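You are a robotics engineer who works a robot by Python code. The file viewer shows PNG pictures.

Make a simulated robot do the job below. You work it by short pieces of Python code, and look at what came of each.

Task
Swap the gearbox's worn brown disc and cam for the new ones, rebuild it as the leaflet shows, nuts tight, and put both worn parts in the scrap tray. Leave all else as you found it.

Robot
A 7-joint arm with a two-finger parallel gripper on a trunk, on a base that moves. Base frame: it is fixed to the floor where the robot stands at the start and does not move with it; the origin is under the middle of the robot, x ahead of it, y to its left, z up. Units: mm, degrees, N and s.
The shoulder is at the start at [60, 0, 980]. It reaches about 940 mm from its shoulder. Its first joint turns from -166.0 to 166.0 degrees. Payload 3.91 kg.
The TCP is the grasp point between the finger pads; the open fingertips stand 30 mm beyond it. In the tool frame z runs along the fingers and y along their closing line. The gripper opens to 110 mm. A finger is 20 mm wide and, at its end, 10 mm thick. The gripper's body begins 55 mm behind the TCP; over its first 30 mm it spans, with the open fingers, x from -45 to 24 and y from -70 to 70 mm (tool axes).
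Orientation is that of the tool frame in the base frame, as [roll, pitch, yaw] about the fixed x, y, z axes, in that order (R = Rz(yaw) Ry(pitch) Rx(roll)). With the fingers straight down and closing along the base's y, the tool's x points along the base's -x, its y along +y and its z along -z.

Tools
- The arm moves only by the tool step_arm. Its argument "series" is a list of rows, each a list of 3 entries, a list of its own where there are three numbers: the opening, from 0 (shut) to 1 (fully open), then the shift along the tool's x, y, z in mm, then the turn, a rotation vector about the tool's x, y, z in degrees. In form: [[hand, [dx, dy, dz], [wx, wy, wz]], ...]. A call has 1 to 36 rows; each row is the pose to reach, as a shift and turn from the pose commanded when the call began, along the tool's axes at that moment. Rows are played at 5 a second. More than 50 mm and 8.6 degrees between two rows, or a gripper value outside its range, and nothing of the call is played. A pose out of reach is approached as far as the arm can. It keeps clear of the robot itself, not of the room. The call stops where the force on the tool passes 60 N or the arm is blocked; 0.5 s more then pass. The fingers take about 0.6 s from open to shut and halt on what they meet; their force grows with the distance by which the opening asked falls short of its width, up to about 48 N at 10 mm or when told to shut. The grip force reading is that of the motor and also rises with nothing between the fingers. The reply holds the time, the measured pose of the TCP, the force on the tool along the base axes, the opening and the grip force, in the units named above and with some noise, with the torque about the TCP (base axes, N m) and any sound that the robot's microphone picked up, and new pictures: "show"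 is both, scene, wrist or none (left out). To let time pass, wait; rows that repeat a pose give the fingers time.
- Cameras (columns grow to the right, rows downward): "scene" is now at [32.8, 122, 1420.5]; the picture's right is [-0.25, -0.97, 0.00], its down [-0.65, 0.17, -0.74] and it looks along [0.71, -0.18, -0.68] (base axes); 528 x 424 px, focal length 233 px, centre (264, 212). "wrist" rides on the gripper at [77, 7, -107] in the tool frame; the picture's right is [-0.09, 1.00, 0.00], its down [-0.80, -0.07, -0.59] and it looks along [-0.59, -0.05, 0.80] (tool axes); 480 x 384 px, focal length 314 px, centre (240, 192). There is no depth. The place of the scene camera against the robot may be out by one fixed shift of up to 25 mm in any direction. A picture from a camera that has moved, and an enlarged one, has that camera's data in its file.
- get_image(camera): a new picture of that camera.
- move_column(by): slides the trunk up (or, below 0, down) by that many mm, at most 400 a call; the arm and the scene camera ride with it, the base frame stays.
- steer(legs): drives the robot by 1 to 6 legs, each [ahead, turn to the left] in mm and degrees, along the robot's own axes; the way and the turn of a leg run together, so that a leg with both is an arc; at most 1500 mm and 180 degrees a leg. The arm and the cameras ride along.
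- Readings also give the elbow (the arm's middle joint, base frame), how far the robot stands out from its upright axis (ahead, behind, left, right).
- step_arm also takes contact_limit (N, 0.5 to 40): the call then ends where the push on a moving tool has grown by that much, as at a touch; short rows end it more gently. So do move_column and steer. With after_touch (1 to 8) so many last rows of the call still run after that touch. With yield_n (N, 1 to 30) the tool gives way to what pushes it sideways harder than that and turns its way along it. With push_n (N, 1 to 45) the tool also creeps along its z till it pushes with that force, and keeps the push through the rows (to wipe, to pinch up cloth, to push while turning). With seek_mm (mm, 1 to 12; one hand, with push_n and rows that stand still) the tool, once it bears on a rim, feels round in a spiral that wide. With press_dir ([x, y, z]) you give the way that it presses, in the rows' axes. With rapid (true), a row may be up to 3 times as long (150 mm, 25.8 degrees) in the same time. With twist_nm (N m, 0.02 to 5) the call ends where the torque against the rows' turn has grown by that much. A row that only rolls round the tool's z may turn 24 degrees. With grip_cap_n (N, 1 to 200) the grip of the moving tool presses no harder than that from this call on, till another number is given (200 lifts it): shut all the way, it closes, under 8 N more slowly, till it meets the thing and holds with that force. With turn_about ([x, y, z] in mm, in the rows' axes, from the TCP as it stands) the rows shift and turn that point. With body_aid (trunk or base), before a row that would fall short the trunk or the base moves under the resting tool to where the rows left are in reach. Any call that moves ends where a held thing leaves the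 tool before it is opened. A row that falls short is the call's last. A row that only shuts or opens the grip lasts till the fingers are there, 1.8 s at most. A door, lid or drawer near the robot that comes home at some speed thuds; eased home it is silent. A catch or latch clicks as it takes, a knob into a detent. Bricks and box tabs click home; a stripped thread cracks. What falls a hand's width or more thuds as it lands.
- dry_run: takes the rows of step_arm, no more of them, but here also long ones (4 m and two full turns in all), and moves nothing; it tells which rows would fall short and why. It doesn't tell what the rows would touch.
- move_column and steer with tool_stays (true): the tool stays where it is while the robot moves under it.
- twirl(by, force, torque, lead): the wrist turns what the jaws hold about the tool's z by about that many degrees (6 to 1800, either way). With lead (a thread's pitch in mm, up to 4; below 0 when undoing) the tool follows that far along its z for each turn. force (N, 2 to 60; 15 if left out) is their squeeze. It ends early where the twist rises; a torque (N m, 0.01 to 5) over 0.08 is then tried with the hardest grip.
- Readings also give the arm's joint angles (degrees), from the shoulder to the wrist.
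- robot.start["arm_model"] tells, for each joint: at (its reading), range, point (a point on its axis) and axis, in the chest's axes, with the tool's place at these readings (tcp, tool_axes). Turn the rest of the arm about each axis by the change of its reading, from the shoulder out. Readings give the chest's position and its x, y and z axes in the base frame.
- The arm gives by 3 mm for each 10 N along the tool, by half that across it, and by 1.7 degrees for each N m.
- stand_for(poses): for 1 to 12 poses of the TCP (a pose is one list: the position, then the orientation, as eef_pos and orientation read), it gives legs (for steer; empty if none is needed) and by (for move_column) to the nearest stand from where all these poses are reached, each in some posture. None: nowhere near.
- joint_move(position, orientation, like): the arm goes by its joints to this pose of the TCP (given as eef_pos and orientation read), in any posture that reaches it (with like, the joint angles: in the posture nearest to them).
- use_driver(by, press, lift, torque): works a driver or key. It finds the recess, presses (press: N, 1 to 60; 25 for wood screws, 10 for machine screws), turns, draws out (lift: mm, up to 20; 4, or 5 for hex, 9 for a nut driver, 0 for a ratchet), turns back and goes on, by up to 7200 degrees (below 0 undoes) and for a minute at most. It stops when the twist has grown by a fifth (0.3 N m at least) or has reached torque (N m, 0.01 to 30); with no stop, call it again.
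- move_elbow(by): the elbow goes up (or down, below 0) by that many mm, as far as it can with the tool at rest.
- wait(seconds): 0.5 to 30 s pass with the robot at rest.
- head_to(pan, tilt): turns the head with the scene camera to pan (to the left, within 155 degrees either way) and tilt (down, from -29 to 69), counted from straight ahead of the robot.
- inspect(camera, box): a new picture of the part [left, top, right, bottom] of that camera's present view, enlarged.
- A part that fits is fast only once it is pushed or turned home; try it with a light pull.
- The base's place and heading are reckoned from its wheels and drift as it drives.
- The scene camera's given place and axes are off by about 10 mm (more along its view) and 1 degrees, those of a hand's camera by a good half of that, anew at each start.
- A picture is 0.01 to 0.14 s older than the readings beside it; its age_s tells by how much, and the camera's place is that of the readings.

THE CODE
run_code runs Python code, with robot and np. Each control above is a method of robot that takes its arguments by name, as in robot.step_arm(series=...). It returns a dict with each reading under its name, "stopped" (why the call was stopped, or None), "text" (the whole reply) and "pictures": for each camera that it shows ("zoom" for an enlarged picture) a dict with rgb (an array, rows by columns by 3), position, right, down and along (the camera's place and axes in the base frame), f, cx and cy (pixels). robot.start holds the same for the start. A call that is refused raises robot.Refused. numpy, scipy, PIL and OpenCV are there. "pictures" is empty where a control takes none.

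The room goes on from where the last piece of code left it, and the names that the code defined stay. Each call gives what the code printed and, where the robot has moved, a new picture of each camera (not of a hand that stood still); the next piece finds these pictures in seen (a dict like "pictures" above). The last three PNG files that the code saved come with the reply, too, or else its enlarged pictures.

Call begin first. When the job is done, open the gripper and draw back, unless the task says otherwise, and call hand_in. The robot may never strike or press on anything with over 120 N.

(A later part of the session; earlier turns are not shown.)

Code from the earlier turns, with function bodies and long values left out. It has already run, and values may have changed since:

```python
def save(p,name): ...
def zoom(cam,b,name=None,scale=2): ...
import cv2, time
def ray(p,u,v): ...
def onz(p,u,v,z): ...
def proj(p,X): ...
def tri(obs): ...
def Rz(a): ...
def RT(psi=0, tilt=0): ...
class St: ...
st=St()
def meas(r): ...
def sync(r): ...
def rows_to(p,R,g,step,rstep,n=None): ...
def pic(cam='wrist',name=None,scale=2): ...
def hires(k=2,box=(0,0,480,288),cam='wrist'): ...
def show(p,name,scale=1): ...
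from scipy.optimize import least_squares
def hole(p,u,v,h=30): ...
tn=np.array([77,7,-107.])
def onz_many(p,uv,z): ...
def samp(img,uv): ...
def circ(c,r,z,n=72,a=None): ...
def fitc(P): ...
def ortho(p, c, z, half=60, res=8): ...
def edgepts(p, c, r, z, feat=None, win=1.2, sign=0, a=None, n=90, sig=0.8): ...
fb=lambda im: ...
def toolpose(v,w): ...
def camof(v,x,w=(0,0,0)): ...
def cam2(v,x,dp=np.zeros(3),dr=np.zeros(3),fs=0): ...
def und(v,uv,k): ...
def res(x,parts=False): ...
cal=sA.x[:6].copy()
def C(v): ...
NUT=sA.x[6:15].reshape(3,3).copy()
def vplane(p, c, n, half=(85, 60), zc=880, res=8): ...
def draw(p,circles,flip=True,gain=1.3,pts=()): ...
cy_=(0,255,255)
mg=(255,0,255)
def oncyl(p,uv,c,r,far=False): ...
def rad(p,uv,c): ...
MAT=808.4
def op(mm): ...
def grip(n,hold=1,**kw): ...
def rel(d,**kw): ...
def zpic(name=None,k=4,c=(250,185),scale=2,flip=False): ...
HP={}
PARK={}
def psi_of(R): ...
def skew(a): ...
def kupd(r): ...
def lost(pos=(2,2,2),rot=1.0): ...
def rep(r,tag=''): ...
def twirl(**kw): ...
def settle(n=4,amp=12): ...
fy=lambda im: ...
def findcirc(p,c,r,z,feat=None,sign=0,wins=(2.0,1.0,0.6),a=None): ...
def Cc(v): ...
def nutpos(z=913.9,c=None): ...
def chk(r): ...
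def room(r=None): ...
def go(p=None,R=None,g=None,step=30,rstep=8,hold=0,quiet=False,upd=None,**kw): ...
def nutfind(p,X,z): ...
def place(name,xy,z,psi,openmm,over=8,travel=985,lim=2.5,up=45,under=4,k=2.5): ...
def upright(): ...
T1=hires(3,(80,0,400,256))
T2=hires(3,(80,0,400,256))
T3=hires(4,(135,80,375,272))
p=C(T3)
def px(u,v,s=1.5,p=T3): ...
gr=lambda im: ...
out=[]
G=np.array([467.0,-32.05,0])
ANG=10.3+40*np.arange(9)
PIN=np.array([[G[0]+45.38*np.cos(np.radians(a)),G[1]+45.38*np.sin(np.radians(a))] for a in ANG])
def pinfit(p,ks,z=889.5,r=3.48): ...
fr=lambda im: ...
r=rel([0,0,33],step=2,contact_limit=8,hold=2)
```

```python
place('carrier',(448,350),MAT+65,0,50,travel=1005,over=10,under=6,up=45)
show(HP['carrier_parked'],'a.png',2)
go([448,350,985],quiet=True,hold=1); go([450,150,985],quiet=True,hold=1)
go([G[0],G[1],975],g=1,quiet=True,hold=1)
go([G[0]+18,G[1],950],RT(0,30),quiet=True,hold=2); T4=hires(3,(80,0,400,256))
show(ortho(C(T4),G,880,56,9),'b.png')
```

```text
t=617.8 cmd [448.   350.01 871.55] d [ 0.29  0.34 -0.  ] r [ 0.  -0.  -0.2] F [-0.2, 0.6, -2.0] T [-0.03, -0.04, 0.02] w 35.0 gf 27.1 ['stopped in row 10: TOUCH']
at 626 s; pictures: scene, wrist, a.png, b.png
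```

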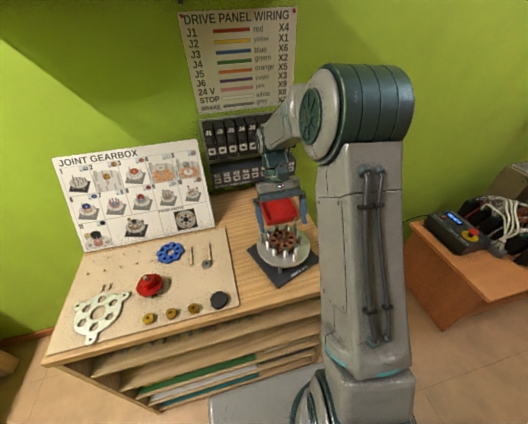

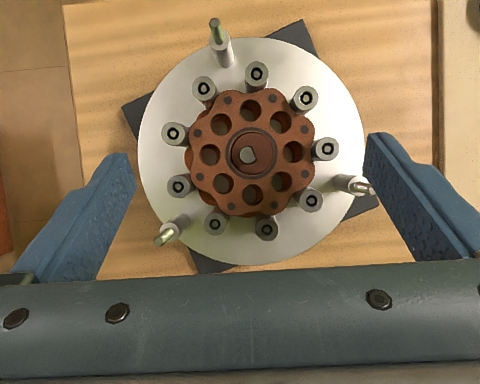

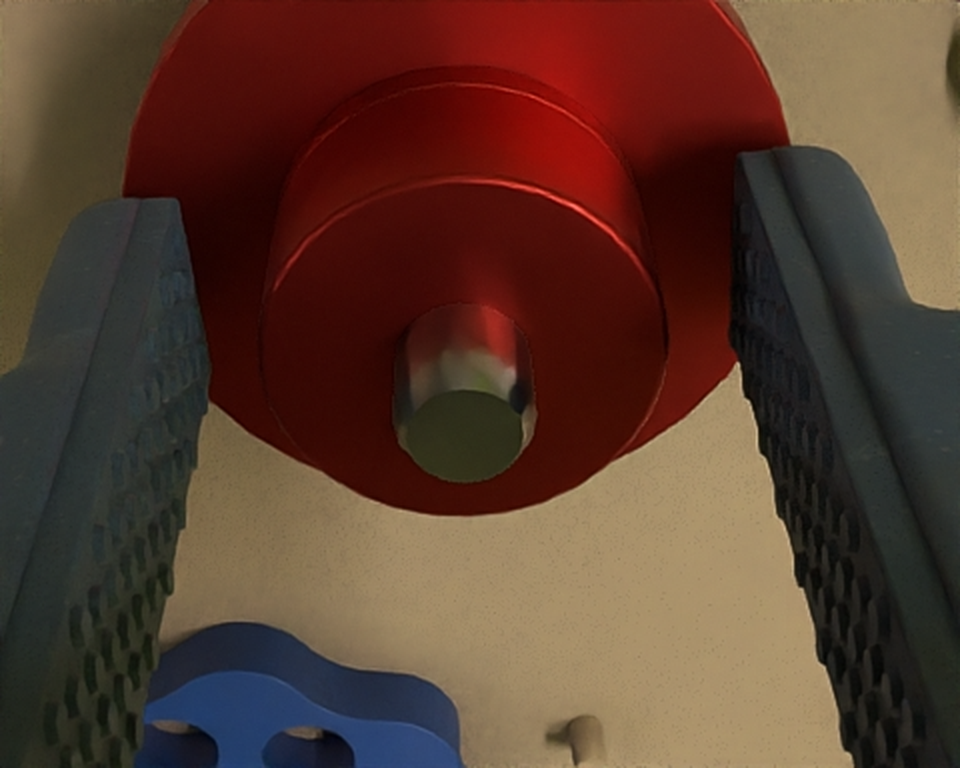

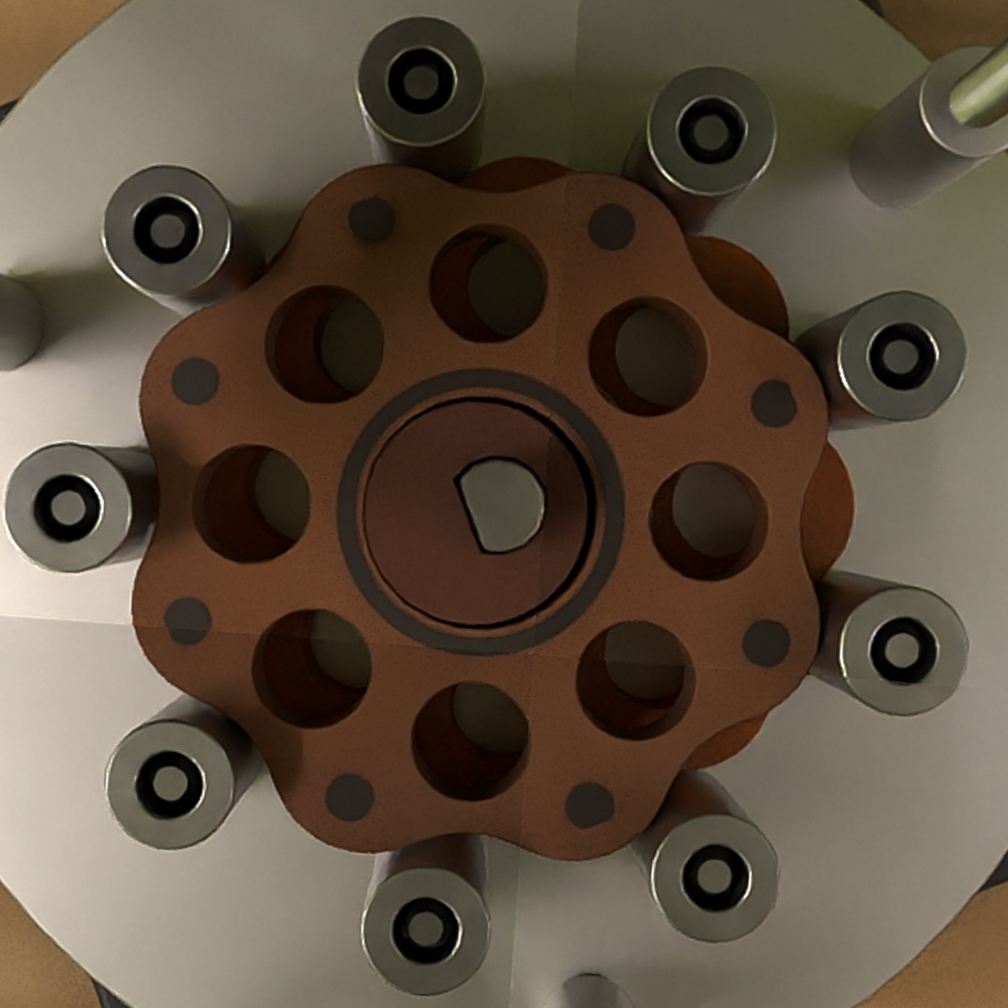

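```python
go([G[0],G[1]+18,950],RT(90,30),quiet=True,hold=2); T5=hires(4,(135,60,375,252))
go([G[0],G[1],960],RT(0,0),quiet=True,hold=1)
go([G[0],G[1]+15,935],RT(-90,-10),quiet=True,hold=2); T6=hires(4,(135,40,375,232))
show(draw(C(T6),[],gain=1.6),'a.png',1.5)
show(ortho(C(T5),G,880,30,16),'b.png')
```

```text
at 635 s; pictures: scene, wrist, a.png, b.png
```

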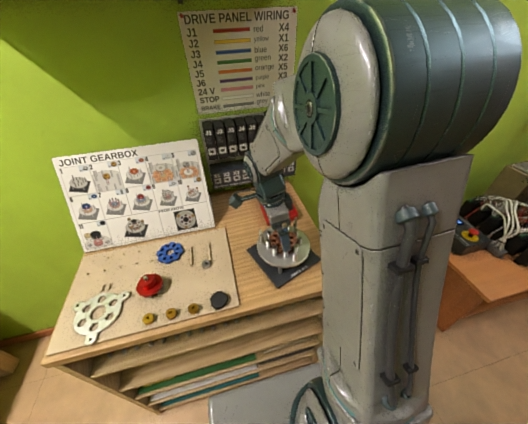

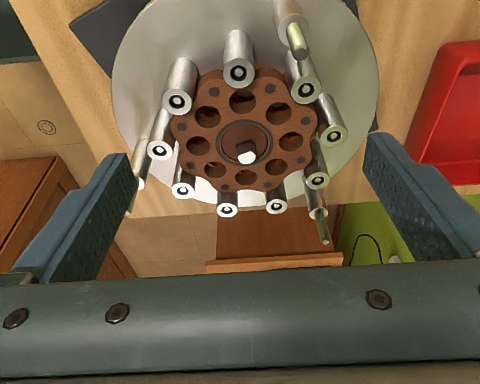

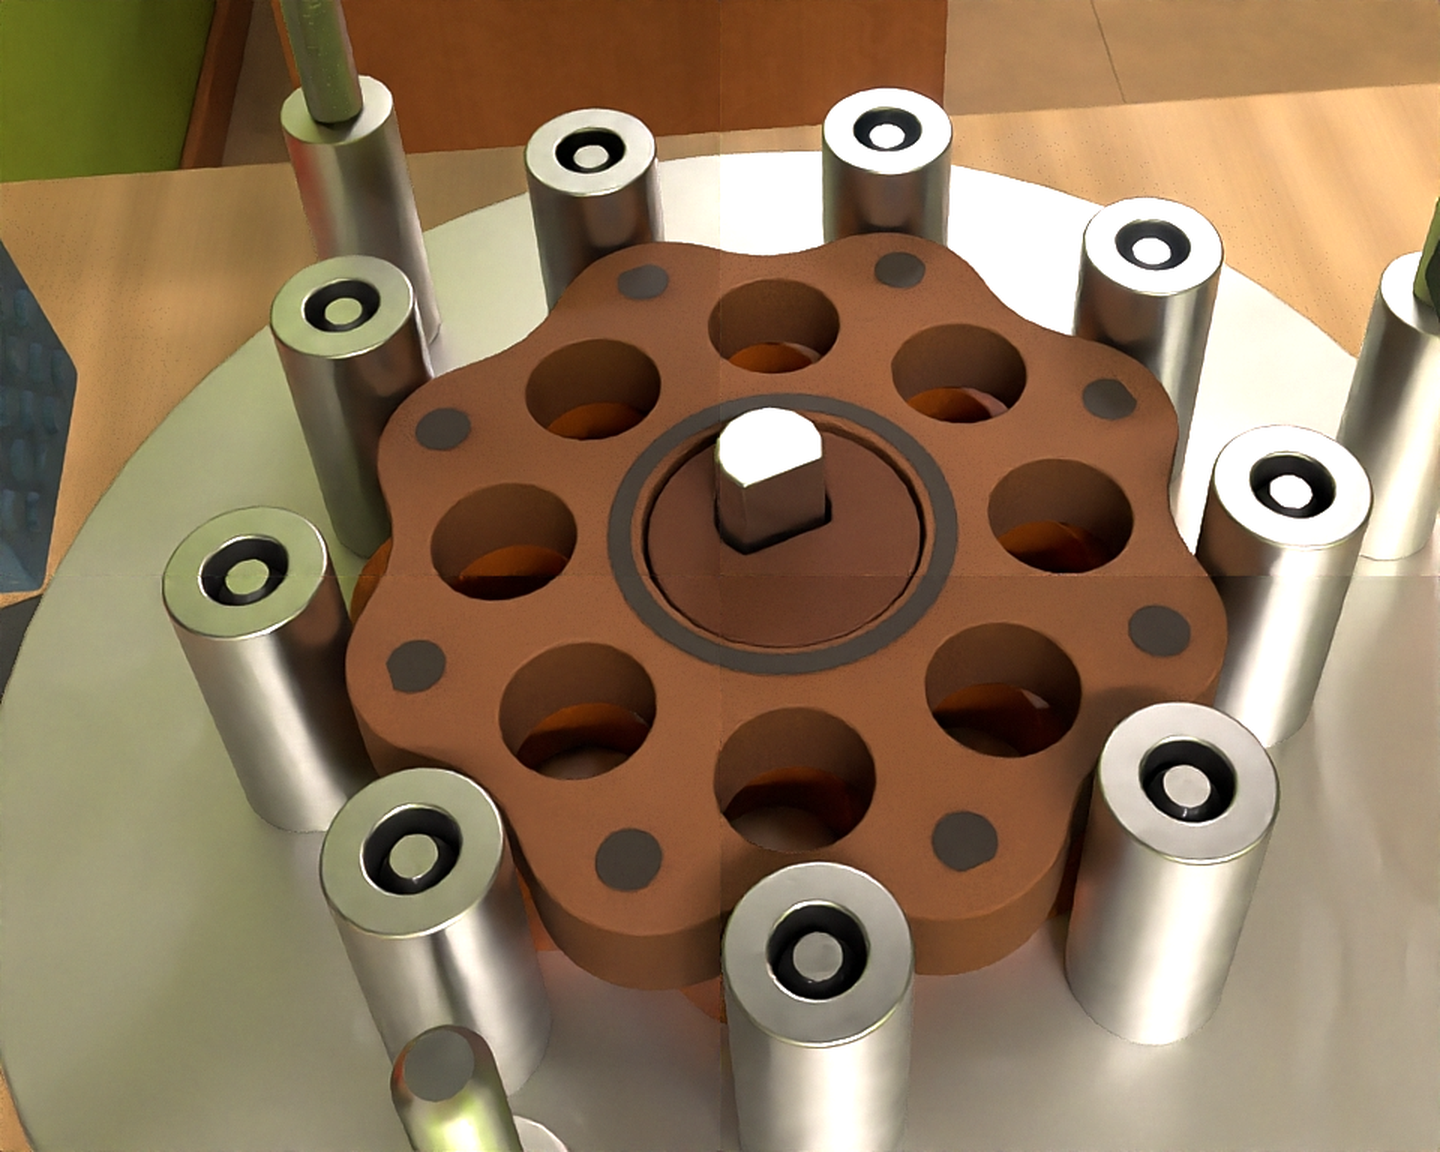

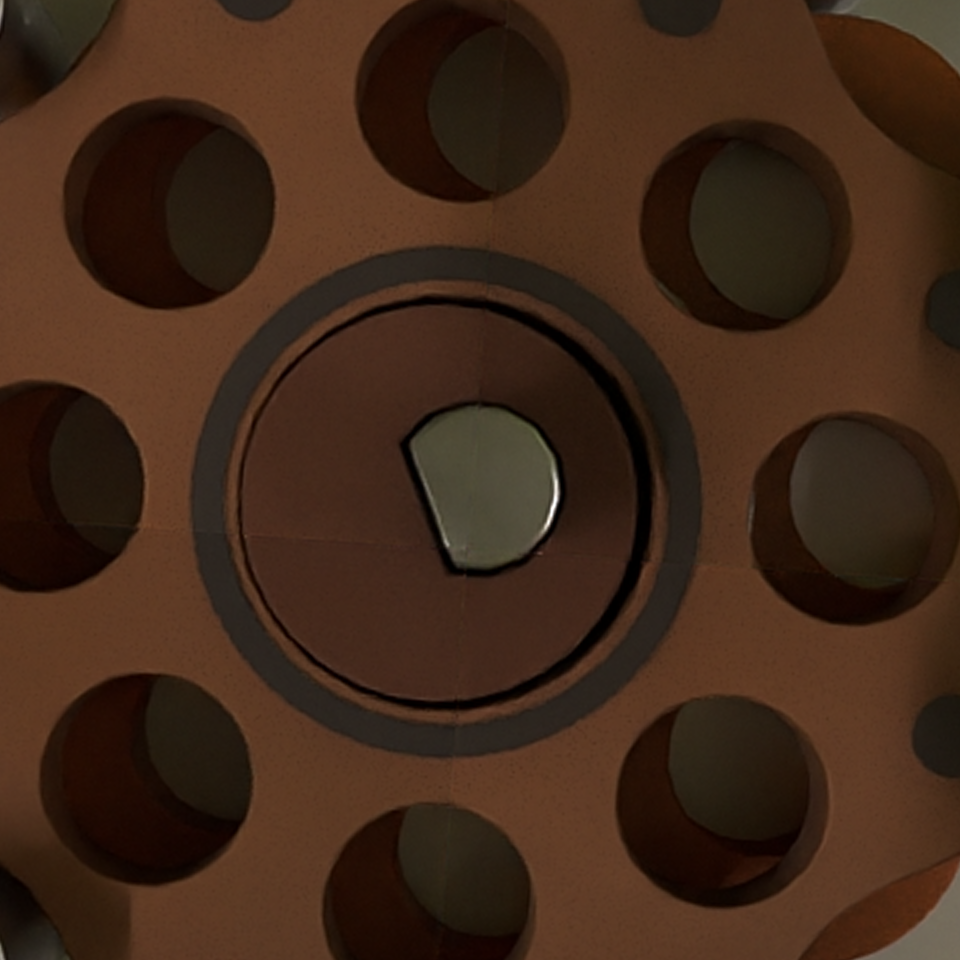

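```python
ZP=889.3
def moved(p,x):
    # correct the camera by shift x[:3] and yaw x[3] about the gearbox axis
    q=dict(p); R=Rz(x[3]); c=np.array([G[0],G[1],0])
    q['position']=R@(np.array(p['position'])-c)+c+x[:3]
    for k in ('right','down','along'): q[k]=R@np.array(p[k])
    return q
def inimg(p,X,m=15):
    uv=proj(p,X); H,Wd=p['rgb'].shape[:2]; return m<uv[0]<Wd-m and m<uv[1]<H-m
def reg(v,ks=range(9),z=None,r=1.8,verbose=True,base=None,sign=-1,fixz=False):
    z=ZP if z is None else z
    p=C(v) if base is None else base; ob=[]
    for k in ks:
        if not inimg(p,np.r_[PIN[k],z],25): continue
        try: f,e=findcirc(p,PIN[k],r,z,gr,sign,(1.3,0.8,0.4))
        except Exception as ex: continue
        if e<0.06 and abs(f[2]-r)<0.2 and np.linalg.norm(f[:2]-PIN[k])<2.5: ob.append((k,proj(p,np.r_[f[:2],z]),f[2]))
    def rs(x):
        q=moved(p,x); return np.r_[np.concatenate([onz(q,*uv,z)[:2]-PIN[k] for k,uv,_ in ob])/0.04,x/np.array([2,2,0.01 if fixz else 1.5,0.5])]
    s=least_squares(rs,np.zeros(4),loss='soft_l1')
    if verbose: print('reg',[o[0] for o in ob],'r',np.mean([o[2] for o in ob]).round(2),'corr',s.x,'rms',(np.sqrt((s.fun[:-4]**2).mean())*0.04).round(3))
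    q=moved(p,s.x); q['corr']=s.x; return q
Q=[reg(T) for T in (T4,T5,T6)]
frd=lambda im: im[...,0]
def discfit(p,c,a0,z,feat,sign=1,js=range(8),win=(1.2,0.6)):
    o=[]
    for j in js:
        a=np.radians(a0+45*j); c1=np.array(c[:2])+25.29*np.array([np.cos(a),np.sin(a)])
        if not inimg(p,np.r_[c1,z],30): continue
        f,e=findcirc(p,c1,6.6,z,feat,sign,win); o.append((j,f,e))
    def rs(x): return np.concatenate([x[:2]+x[3]*np.array([np.cos(np.radians(x[2]+45*j)),np.sin(np.radians(x[2]+45*j))])-f[:2] for j,f,e in o])
    s=least_squares(rs,np.r_[c[:2],a0,25.29],loss='cauchy',f_scale=0.08)
    return s.x,np.median(abs(s.fun)),np.median([f[2] for j,f,e in o])
for z in (879.5,880.5):
    for q in Q:
        x,e,rr=discfit(q,G[:2]+[-0.9,2.3],-2.3,z,frd); print(z,x[:2]-G[:2],x[2:],round(e,3),round(rr,2))
```

```text
reg [0, 1, 2, 3, 4, 5, 6, 7, 8] r 1.8 corr [ 0.08 -0.82 -0.17  0.  ] rms 0.013
reg [0, 1, 2, 3, 4, 5, 6, 7, 8] r 1.79 corr [ 0.58 -0.25 -0.21  0.1 ] rms 0.012
reg [0, 1, 2, 3, 4, 5, 6, 7, 8] r 1.78 corr [-0.32 -0.23  0.01 -0.11] rms 0.023
879.5 [-0.91  1.86] [-2.19 25.49] 0.016 6.66
879.5 [-0.83  1.86] [-2.21 25.51] 0.028 6.67
879.5 [-0.89  2.55] [-2.24 25.76] 0.069 6.46
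880.5 [-0.89  1.87] [-2.19 25.36] 0.013 6.62
880.5 [-0.84  1.86] [-2.2  25.38] 0.027 6.64
880.5 [-0.91  2.29] [-2.2  25.45] 0.04 6.62
at 635 s; pictures: none, as the robot has not moved
```

```python
def toolortho(v,xt=10,yr=(-40,40),zr=(-25,35),res=12):
    p=Cc(v); y=np.arange(yr[0],yr[1],1/res); z=np.arange(zr[0],zr[1],1/res)
    Xt=np.stack([np.full((len(z),len(y)),xt),y[None]+0*z[:,None],z[:,None]+0*y[None]],-1)
    X=Xt@v['cR'].T+v['cmd']; uv=proj(p,X).astype(np.float32)-0.5
    im=np.clip(cv2.remap(p['rgb'],uv[...,0],uv[...,1],cv2.INTER_CUBIC)*1.8,0,255).astype('uint8')
    for yy in range(yr[0],yr[1],5):
        for zz in range(zr[0],zr[1],5): cv2.circle(im,(int((yy-yr[0])*res),int((zz-zr[0])*res)),2,(255,0,255) if (yy%10 or zz%10) else (0,255,255),-1)
    return im
show(toolortho(HP['car0'],10,(-50,50),(-20,35)),'a.png')
p=Q[2]
print(tri([(Q[0],*proj(Q[0],[G[0],G[1],880])),(Q[1],*proj(Q[1],[G[0],G[1],880]))]))
show(np.hstack([ortho(Q[2],G,z,10,24) for z in (888,889,890)]),'b.png')
```

```text
(array([467.  , -32.05, 880.  ]), [4.505603449002124e-12, 4.640082528063208e-12])
at 635 s; pictures: a.png, b.png
```

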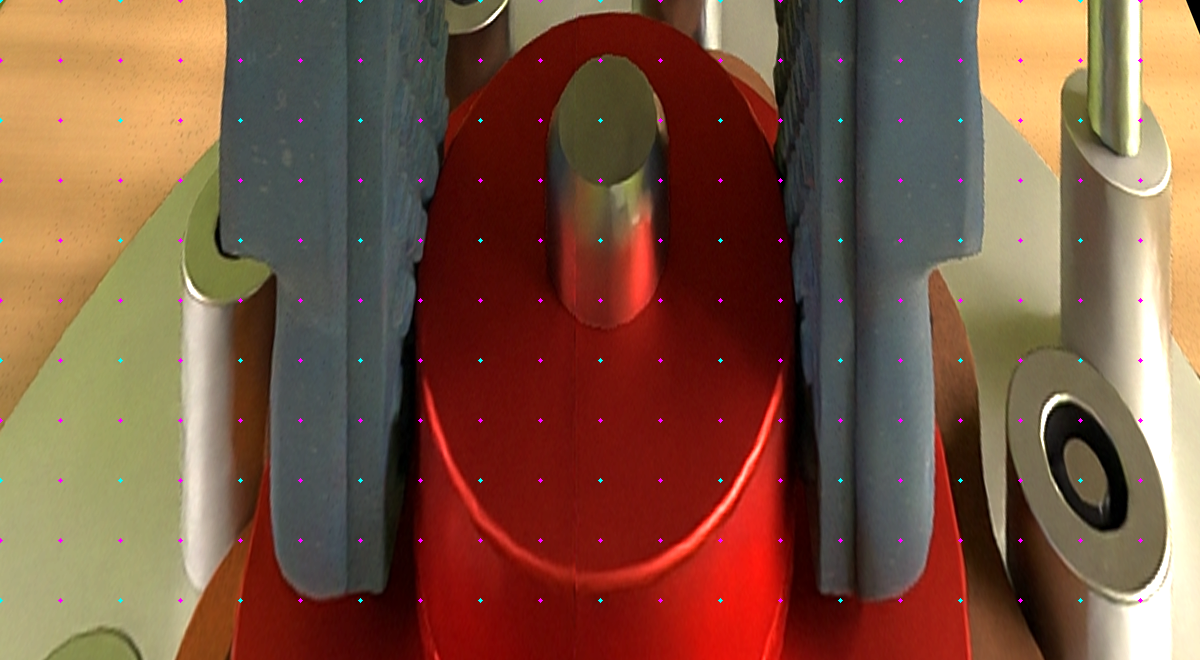

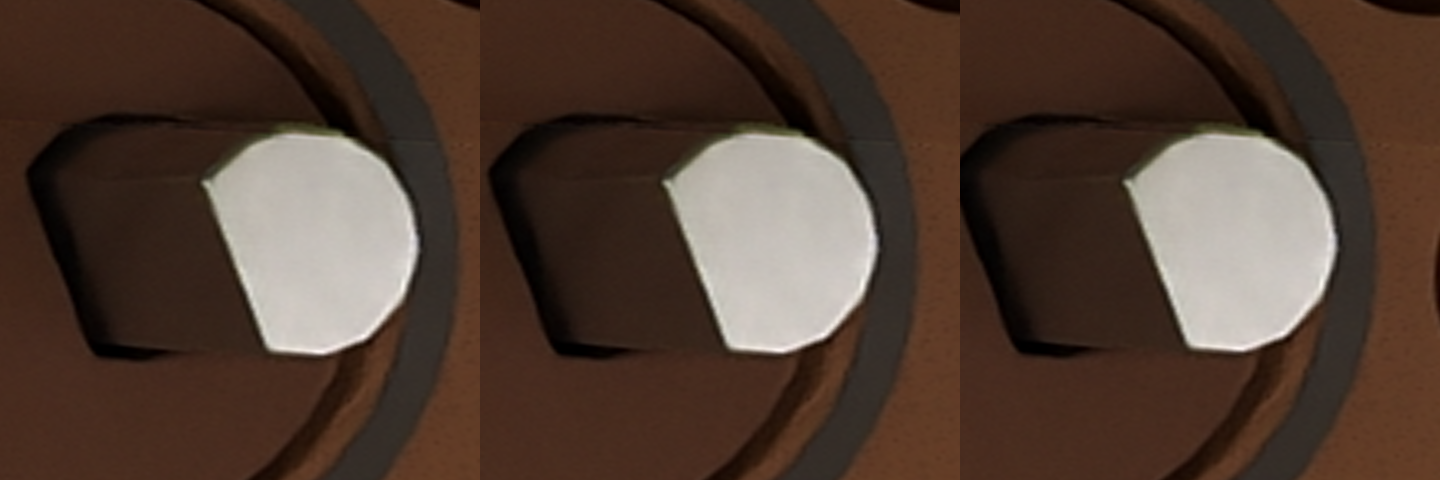

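```python
go([G[0],G[1]+15,985],RT(-90,0),quiet=True,hold=1)
go([480,200,985],RT(0,0),quiet=True,hold=1)
go([520,450,960],RT(0,0),quiet=True,hold=1)
go([535,470,890],RT(0,0),quiet=True,hold=2); Pg1=hires(4,(15,60,495,252))
go([548,480,890],RT(-90,0),quiet=True,hold=2); Pg2=hires(4,(135,0,375,288))
show(Pg1,'a.png'); show(Pg2,'b.png')
```

```text
at 645 s; pictures: scene, wrist, a.png, b.png
```

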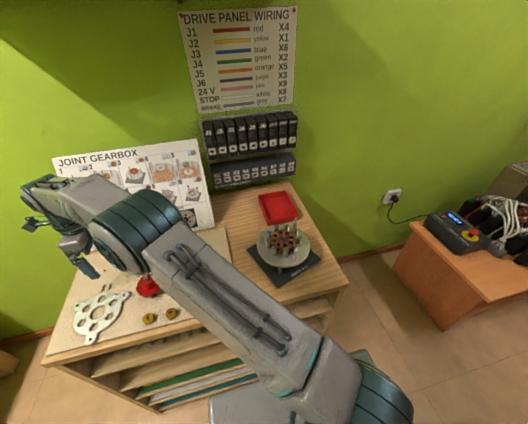

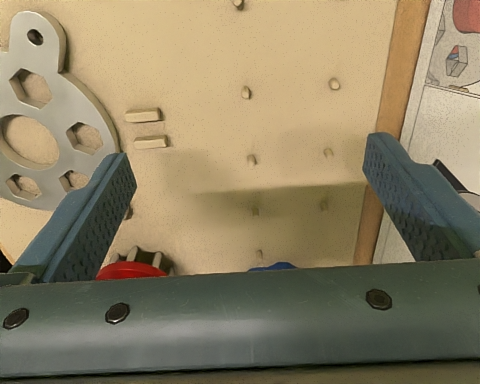

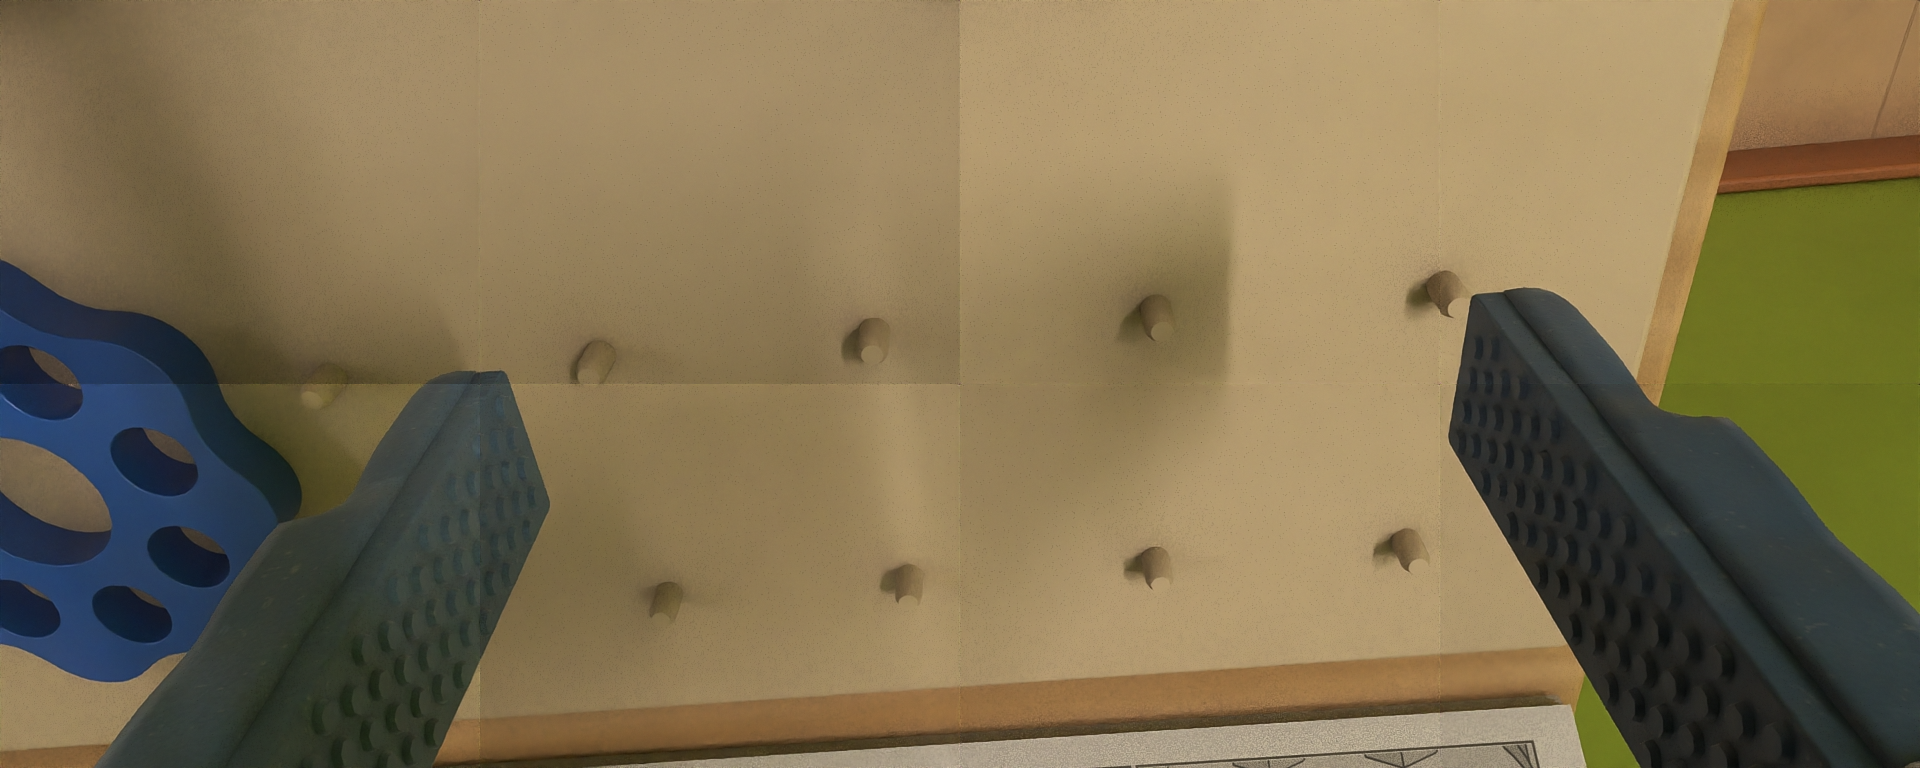

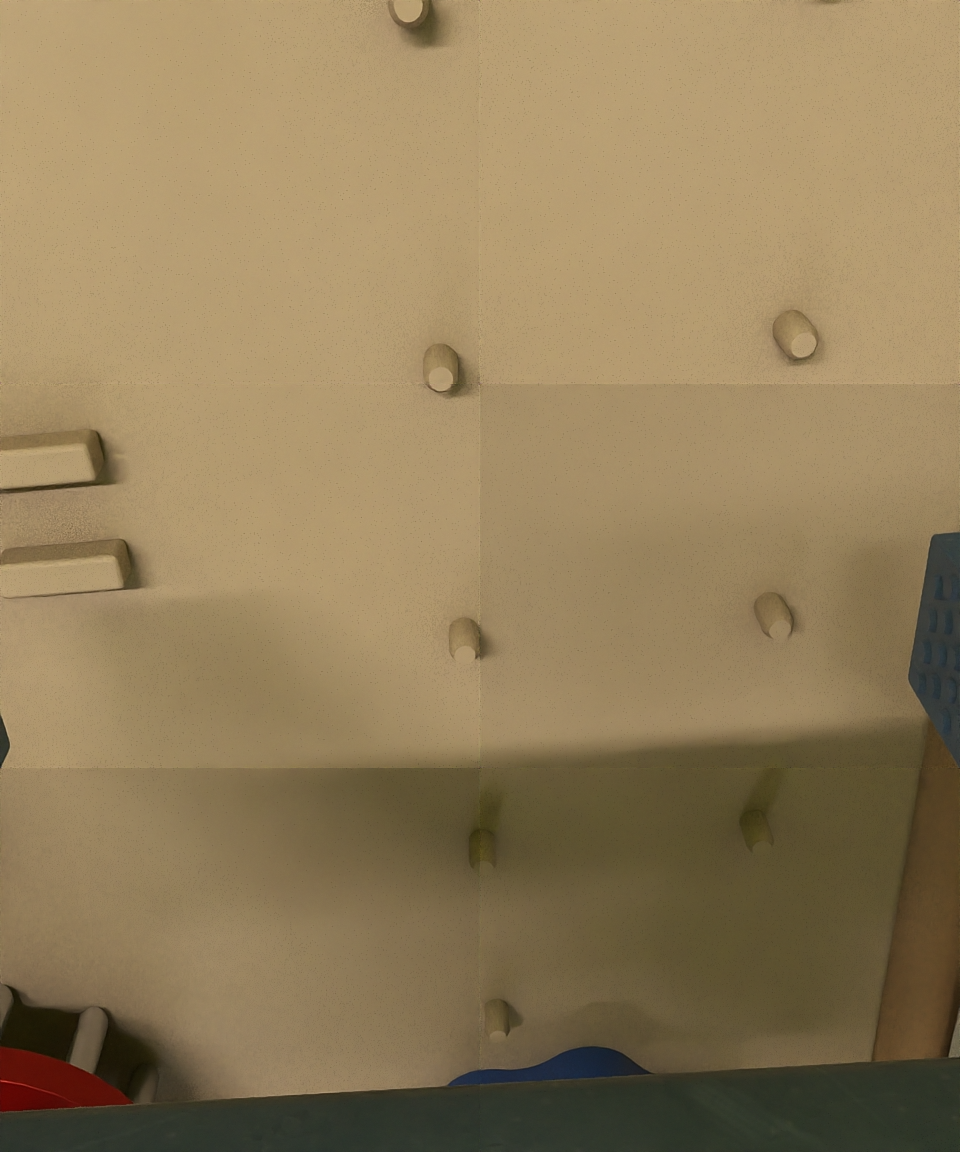

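```python
p1,p2=C(Pg1),C(Pg2)
for a,b in [((314,399),(499,1035)),((589,376),(485,869)),((872,354),(465,655)),((1162,331),(441,379)),((1459,307),(408,9))]:
    print(tri([(p1,*a),(p2,*b)]), onz(p1,*a,816.4), onz(p2,*b,816.4))
def rollpose(k,psi,z,inward=2.5):
    a=np.radians(ANG[k]); return np.r_[PIN[k]-inward*np.array([np.cos(a),np.sin(a)]),z],RT(psi)
RPSI={0:10.3,1:50.3,4:-9.7,5:30.3}
def look(box=(80,0,400,256),k=3,ks=range(9),**kw):
    v=hires(k,box); q=reg(v,ks,base=Cc(v),**kw); q['tcp']=q['position']-st.R@(tn+cal[:3]) ; 
    q['tcp']=Rz(q['corr'][3])@(st.p-G)+G+q['corr'][:3]
    return q
def to_roller(k,openmm=19):
    P,R=rollpose(k,RPSI[k],912.7)
    go([st.p[0],st.p[1],max(st.p[2],975)],quiet=True,hold=1)
    go([P[0],P[1],975],R,g=op(openmm),quiet=True,hold=1)
    go([P[0],P[1],950],quiet=True,hold=1)
    go([P[0],P[1],927],quiet=True,hold=2,step=8,contact_limit=3)
    q=look(); err=P-q['tcp']; print('err',err)
    return P,q,err
go([548,470,960],RT(0),quiet=True,hold=1); go([500,200,985],quiet=True,hold=1); upright()
P,q,err=to_roller(0)
show(draw(q,[(c,1.8,ZP,mg) for c in PIN],flip=False),'a.png')
```

```text
(array([550.35, 364.01, 816.47]), [0.09887329478207532, 0.09887329478183282]) [550.48 363.87 816.4 ] [550.3  364.06 816.4 ]
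(array([549.96, 408.08, 816.63]), [0.059750635632064654, 0.05975063563205596]) [550.03 408.04 816.4 ] [549.99 407.81 816.4 ]
(array([549.51, 452.58, 816.7 ]), [0.24518348119735453, 0.24518348119719438]) [549.87 452.36 816.4 ] [549.36 452.63 816.4 ]
(array([549.19, 496.91, 816.76]), [0.31885615407427714, 0.31885615407432477]) [549.63 496.74 816.4 ] [548.99 497.04 816.4 ]
(array([548.72, 541.  , 817.18]), [0.28337563805921795, 0.2833756380592453]) [549.32 541.1  816.4 ] [548.51 541.15 816.4 ]
elbow [224.9, 37.3, 1326.2] [-7.5, 20.3, 21.2, 100.2, -8.3, 61.0, 31.6] [ 1.46  0.11 -0.66]
reg [0, 1, 2, 6, 7, 8] r 1.78 corr [ 0.06 -0.07  0.44 -0.03] rms 0.019
err [ -0.07   0.09 -14.74]
at 656 s; pictures: scene, wrist, a.png
```

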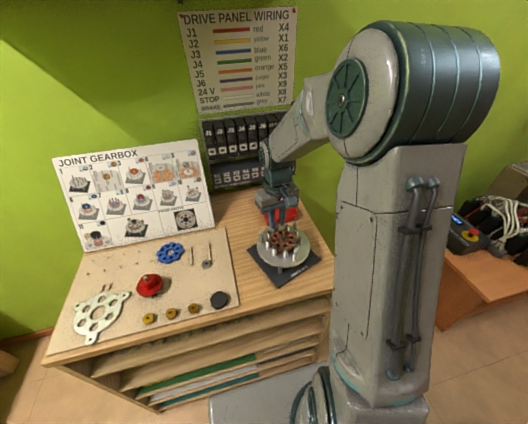

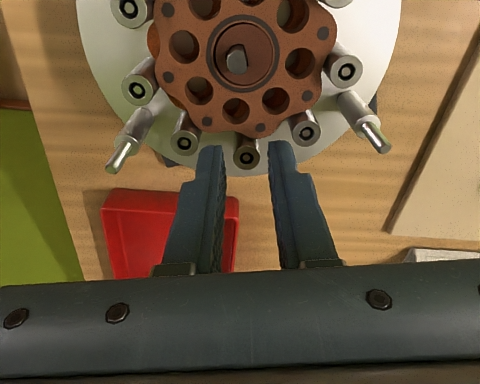

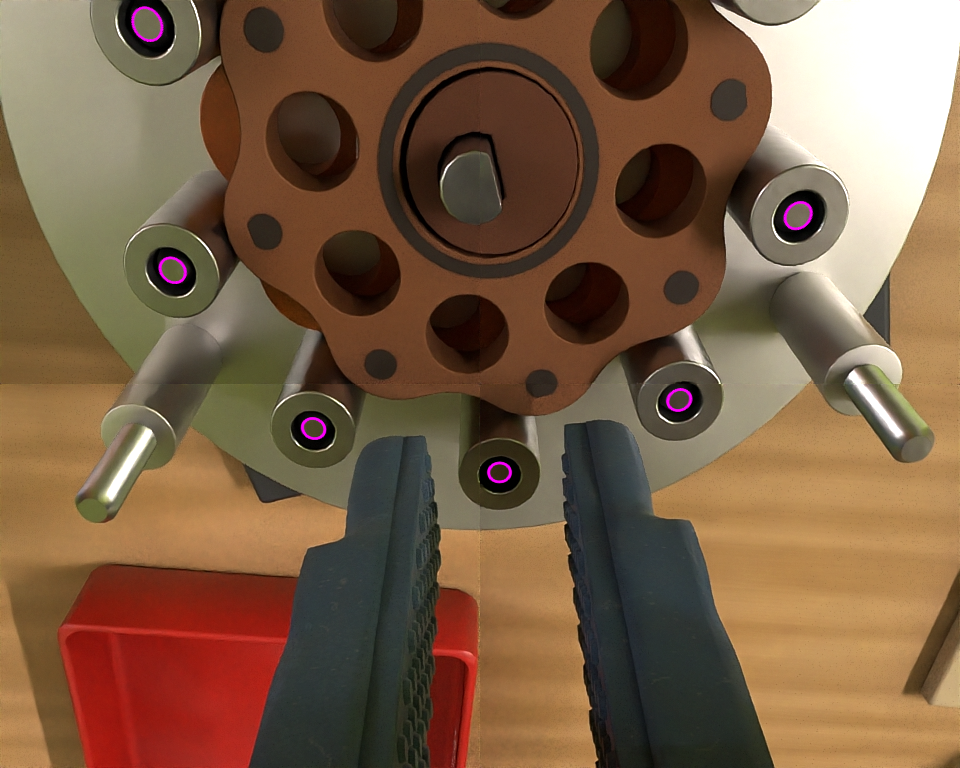

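```python
PEG=[(550.0,408.0),(549.6,452.5),(549.2,496.9),(548.9,541.0)]
RP={}
def fix(q):
    # take the registered pose as the commanded one (xy and z)
    st.p=st.p+(q['tcp']-st.p)*[1,1,0.7]; st.P[:3,:3]=np.diag([.3**2]*3); st.P[:3,3:]=0; st.P[3:,:3]=0
def lift_roller(k,P,q):
    fix(q)
    r=go(P,step=3,contact_limit=3,hold=1,quiet=True)
    if r['stopped']: raise RuntimeError('touch')
    r=grip(20,hold=2)
    assert 11<r['width']<14.5
    RP[k]=st.p.copy()
    r=rel([0,0,12],step=2,contact_limit=6,hold=1,quiet=True); assert not r['stopped']
    r=rel([0,0,28],step=4,contact_limit=6,hold=2); assert not r['stopped']
    HP['r%d'%k]=zpic(k=4,c=(245,150))
lift_roller(0,P,q); show(HP['r0'],'a.png',2); zoom('scene',[245,190,320,265],'b.png')
```

```text
grip t=658.9 cmd [509.19 -24.38 912.7 ] d [0.71 0.64 0.05] r [-0.02  0.1   0.  ] F [-0.2, -0.8, 0.3] T [-0.02, 0.01, 0.0] w 12.7 gf 14.8 ['mean force: [-0.08, 0.08, 0.52]']
 t=662.4 cmd [509.19 -24.38 952.7 ] d [ 1.01  0.14 -0.15] r [-0.04  0.2   0.  ] F [0.2, 0.7, -0.1] T [0.0, -0.05, -0.05] w 12.8 gf 18.6 ['mean force: [0.14, 0.06, 0.22]']
at 662 s; pictures: scene, wrist, a.png, b.png
```

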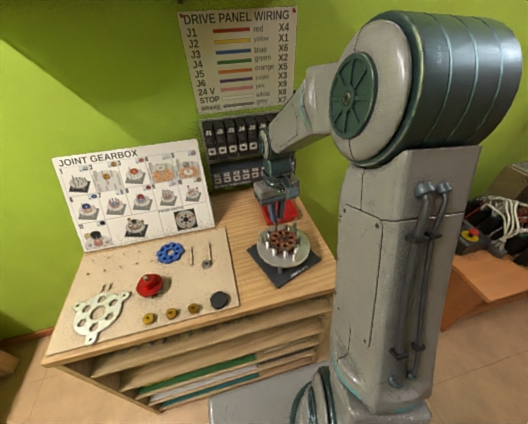

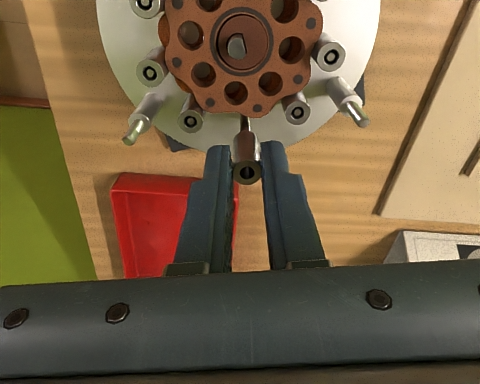

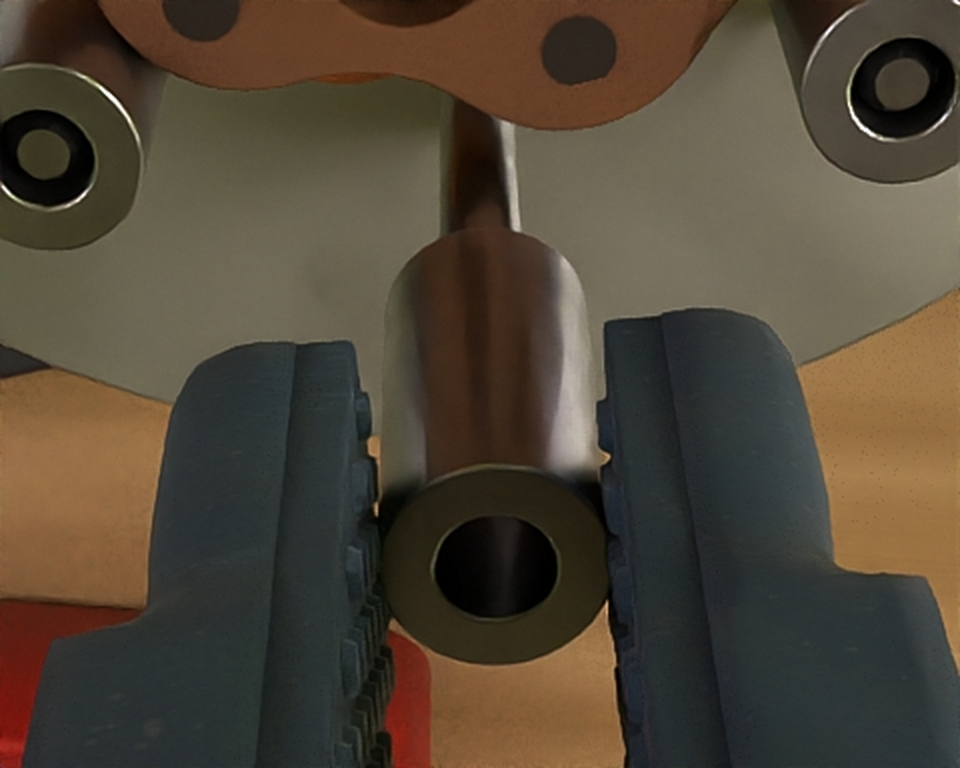

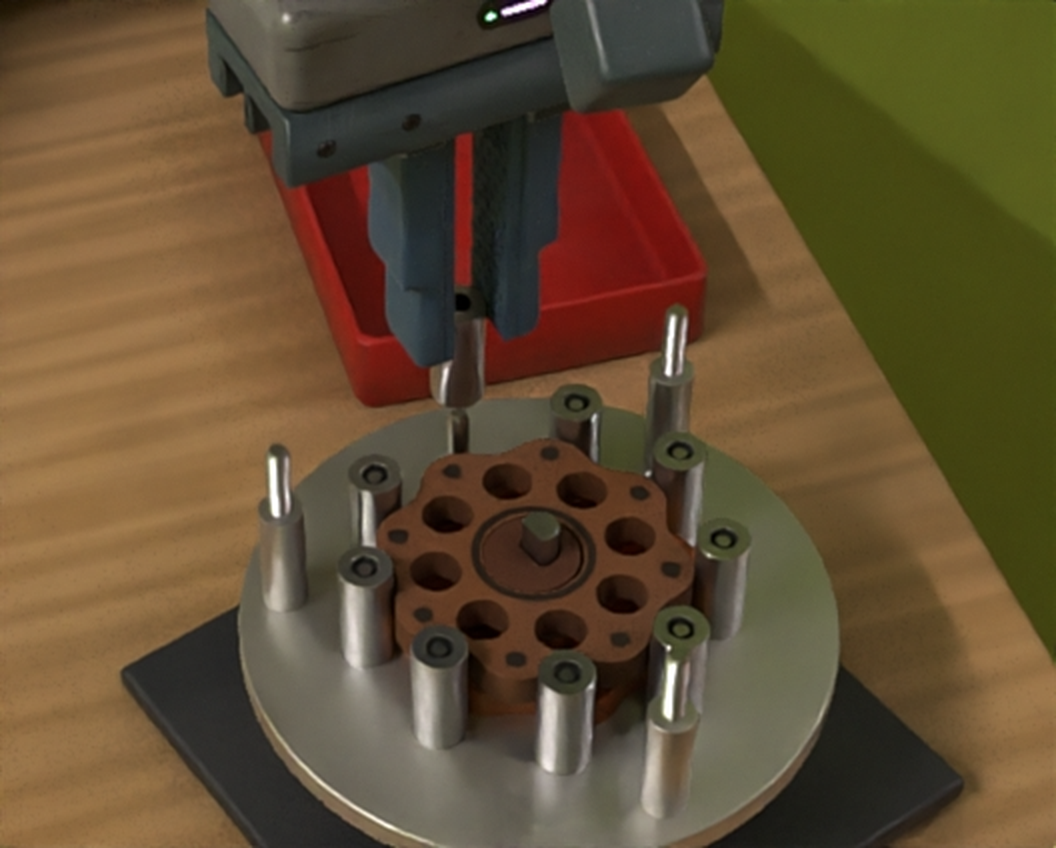

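```python
ROFF={0:2.5,1:2.5,4:-2.5,5:-2.5}
def to_peg(k,i):
    xy=np.array(PEG[i])-[ROFF[k],0]
    go([st.p[0],st.p[1],990],quiet=True,hold=1)
    go([520,200,985],RT(0),quiet=True,hold=1)
    go([xy[0],xy[1],960],quiet=True,hold=1)
    go([xy[0],xy[1],925],quiet=True,hold=1)
    go([xy[0],xy[1],900],quiet=True,hold=1,step=15)
    go([xy[0],xy[1],880],quiet=True,hold=1,step=10)
    r=go([xy[0],xy[1],859],step=1.5,contact_limit=2.5,hold=1,quiet=True)
    if not r['stopped']: rep(r); raise RuntimeError('no touch')
    return r
def leave_peg(k):
    assert st.p[2]<865.5
    PARK['r%d'%k]=(st.p.copy(),0)
    go(g=op(20),hold=1,quiet=True); HP['r%d_parked'%k]=zpic(k=4,c=(245,150))
    rel([0,0,25],step=8,quiet=True,hold=1); rel([0,0,60],quiet=True,hold=1)
r=to_peg(0,3); zpic('a.png',k=4,c=(245,150))
```

```text
clock: 668.5
eef_pos: [543.4, 520.3, 961.7]
orientation: [179.9, -0.1, -179.8]
ft_force: [0.5, -0.1, 0.6]
ft_torque: [0.02, 0.0, -0.02]
width: 12.8
grasp_force: 18.9
joint angles: [-45.5, 69.1, 14.4, 13.4, -13.5, 97.8, 48.7]
elbow: [308.8, 268.8, 1083.7]
out of reach, approached as far as the arm can: row 12 (row 12: the arm is stretched; short by 21.0 mm and 0.0 degrees)
joints allow a turn about the tool's z of: [120.0, -220.0]
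trunk travel left (down, up): [-427.0, 183.0]
robot x, y, heading: [0.3, 0.6, -0.1]
stands out: [598.0, 250.0, 577.0, 258.0]
chest position: [0.1, 0.2, 980.6]
chest axes: [[1.0, 0.0, -0.0002], [0.0, 1.0, -0.0003], [0.0002, 0.0003, 1.0]]
head pan, tilt: [-14.4, 42.5]
Traceback (most recent call last):
  File "code56", line 19, in <module>
    r=to_peg(0,3); zpic('a.png',k=4,c=(245,150))
  File "code56", line 7, in to_peg
    go([xy[0],xy[1],960],quiet=True,hold=1)
    ~~^^^^^^^^^^^^^^^^^^^^^^^^^^^^^^^^^^^^^
  File "code35", line 29, in go
    chk(r)
    ~~~^^^
  File "code35", line 5, in chk
    print(r['text']); sync(r); st.Rw=st.R; lost(); raise RuntimeError('move fell short')
                                                   ^^^^^^^^^^^^^^^^^^^^^^^^^^^^^^^^^^^^^
RuntimeError: move fell short
at 669 s; pictures: scene, wrist
```

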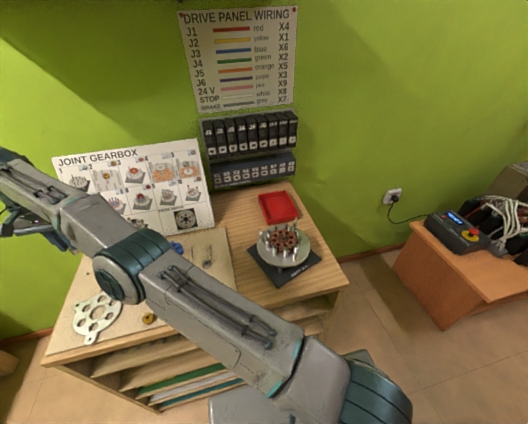

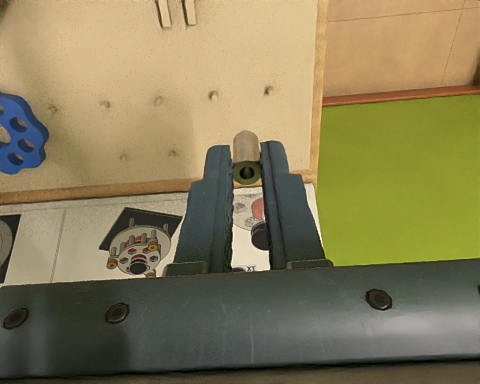

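```python
PEG=[(550.4,364.0),(550.0,408.0),(549.6,452.5),(549.2,496.9)]
st.g=0
go([530,470,950],RT(0),hold=1)
def to_peg(k,i,start=True):
    xy=np.array(PEG[i])-[ROFF[k],0]
    if start:
        go([st.p[0],st.p[1],990],quiet=True,hold=1)
        go([520,200,985],RT(0),quiet=True,hold=1)
        go([520,360,950],quiet=True,hold=1)
    go([xy[0],xy[1],925],quiet=True,hold=1)
    go([xy[0],xy[1],910],quiet=True,hold=1,step=15)
    go([xy[0],xy[1],895],quiet=True,hold=1,step=15)
    go([xy[0],xy[1],880],quiet=True,hold=1,step=10)
    r=go([xy[0],xy[1],859],step=1.5,contact_limit=2.5,hold=1,quiet=True)
    if not r['stopped']: rep(r); raise RuntimeError('no touch')
    return r
go([530,470,935],hold=1);go([540,480,925],hold=1)
r=to_peg(0,3,False); zpic('a.png',k=4,c=(245,150)); print(r['joint angles'])
```

```text
t=669.7 cmd [530. 470. 950.] d [-1.11  0.95 -0.75] r [-0.1 -0.2 -0.3] F [-0.3, -0.3, 0.0] T [0.0, -0.07, -0.04] w 12.8 gf 18.3 []
 t=670.3 cmd [530. 470. 935.] d [-0.41 -2.65  0.35] r [-0.1 -0.1  0.2] F [1.4, 0.6, -0.9] T [0.01, -0.01, 0.03] w 12.8 gf 18.9 []
 t=671.0 cmd [540. 480. 925.] d [ 0.39  1.05 -0.15] r [-0.1 -0.1  0.2] F [-0.3, -1.1, -0.1] T [-0.01, 0.01, 0.0] w 12.8 gf 18.6 []
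 t=676.9 cmd [546.7  496.9  860.85] d [ 0.49  0.35 -0.  ] r [ 0.    0.34 -0.26] F [-0.5, -0.4, 0.5] T [-0.01, -0.01, -0.01] w 12.8 gf 18.7 ['stopped in row 13: TOUCH']
[-38.7, 62.3, 18.6, 45.2, -16.6, 74.7, 52.5]
at 677 s; pictures: scene, wrist, a.png
```

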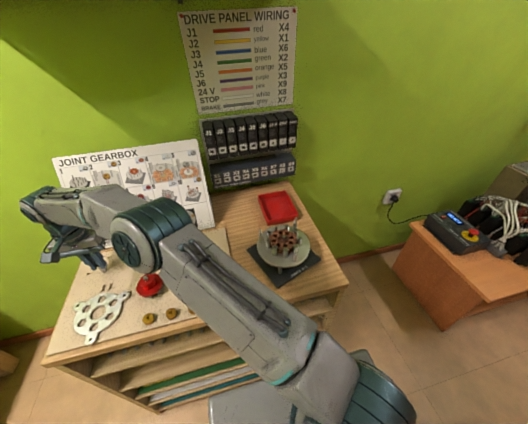

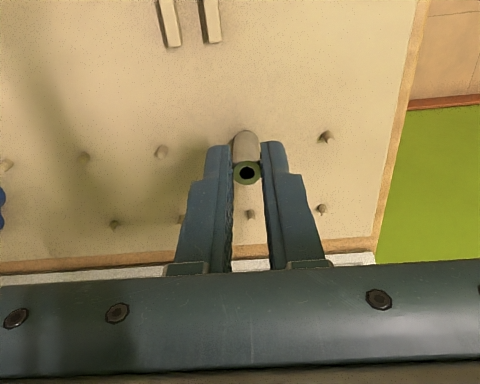

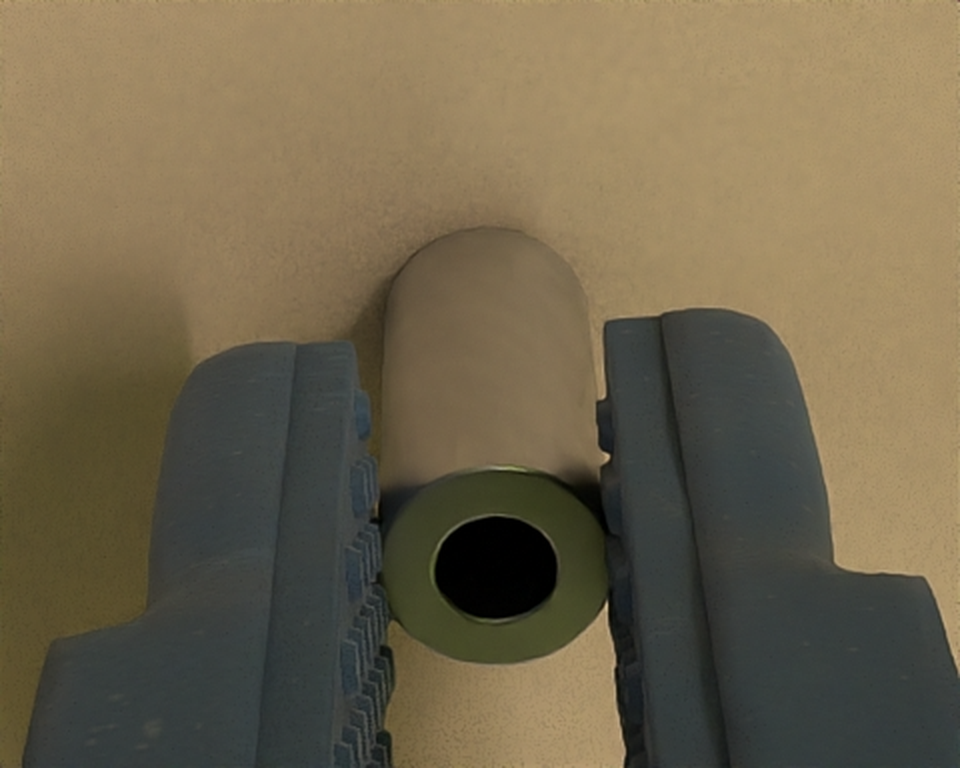

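```python
def leave_peg(k):
    assert st.p[2]<865.5
    PARK['r%d'%k]=(st.p.copy(),0)
    go(g=op(20),hold=1,quiet=True); HP['r%d_parked'%k]=zpic(k=4,c=(245,150))
    rel([0,0,25],step=8,quiet=True,hold=1); rel([0,0,30],quiet=True,hold=1)
    go([520,350,960],quiet=True,hold=1); go([500,180,985],quiet=True,hold=1)
leave_peg(0)
P,q,err=to_roller(1)
assert np.linalg.norm(err[:2])<2
lift_roller(1,P,q)
r=to_peg(1,2)
show(np.hstack([HP['r0_parked']['rgb'],HP['r1']['rgb'],zpic(k=4,c=(245,150))['rgb']]),'a.png')
```

```text
reg [1, 2, 3, 7, 8] r 1.77 corr [-0.8  -0.71  0.72 -0.06] rms 0.04
err [  0.76   0.74 -15.02]
grip t=690.3 cmd [494.39   0.94 912.7 ] d [ 0.8   0.91 -0.95] r [0.19 0.23 0.  ] F [-0.1, -0.6, -0.4] T [0.02, 0.0, -0.01] w 12.3 gf 16.6 ['mean force: [-0.11, -0.24, 0.06]']
 t=693.9 cmd [494.39   0.94 952.7 ] d [0.   0.51 0.15] r [0.19 0.23 0.  ] F [0.2, 0.3, 0.2] T [0.02, 0.02, 0.01] w 12.3 gf 16.1 ['mean force: [0.15, 0.5, -0.07]']
 t=705.7 cmd [547.11 452.53 863.26] d [ 0.58  0.42 -0.  ] r [-0.    0.19  0.  ] F [0.1, -1.2, 0.4] T [-0.03, 0.05, 0.0] w 12.3 gf 16.4 ['stopped in row 15: TOUCH']
at 706 s; pictures: scene, wrist, a.png
```

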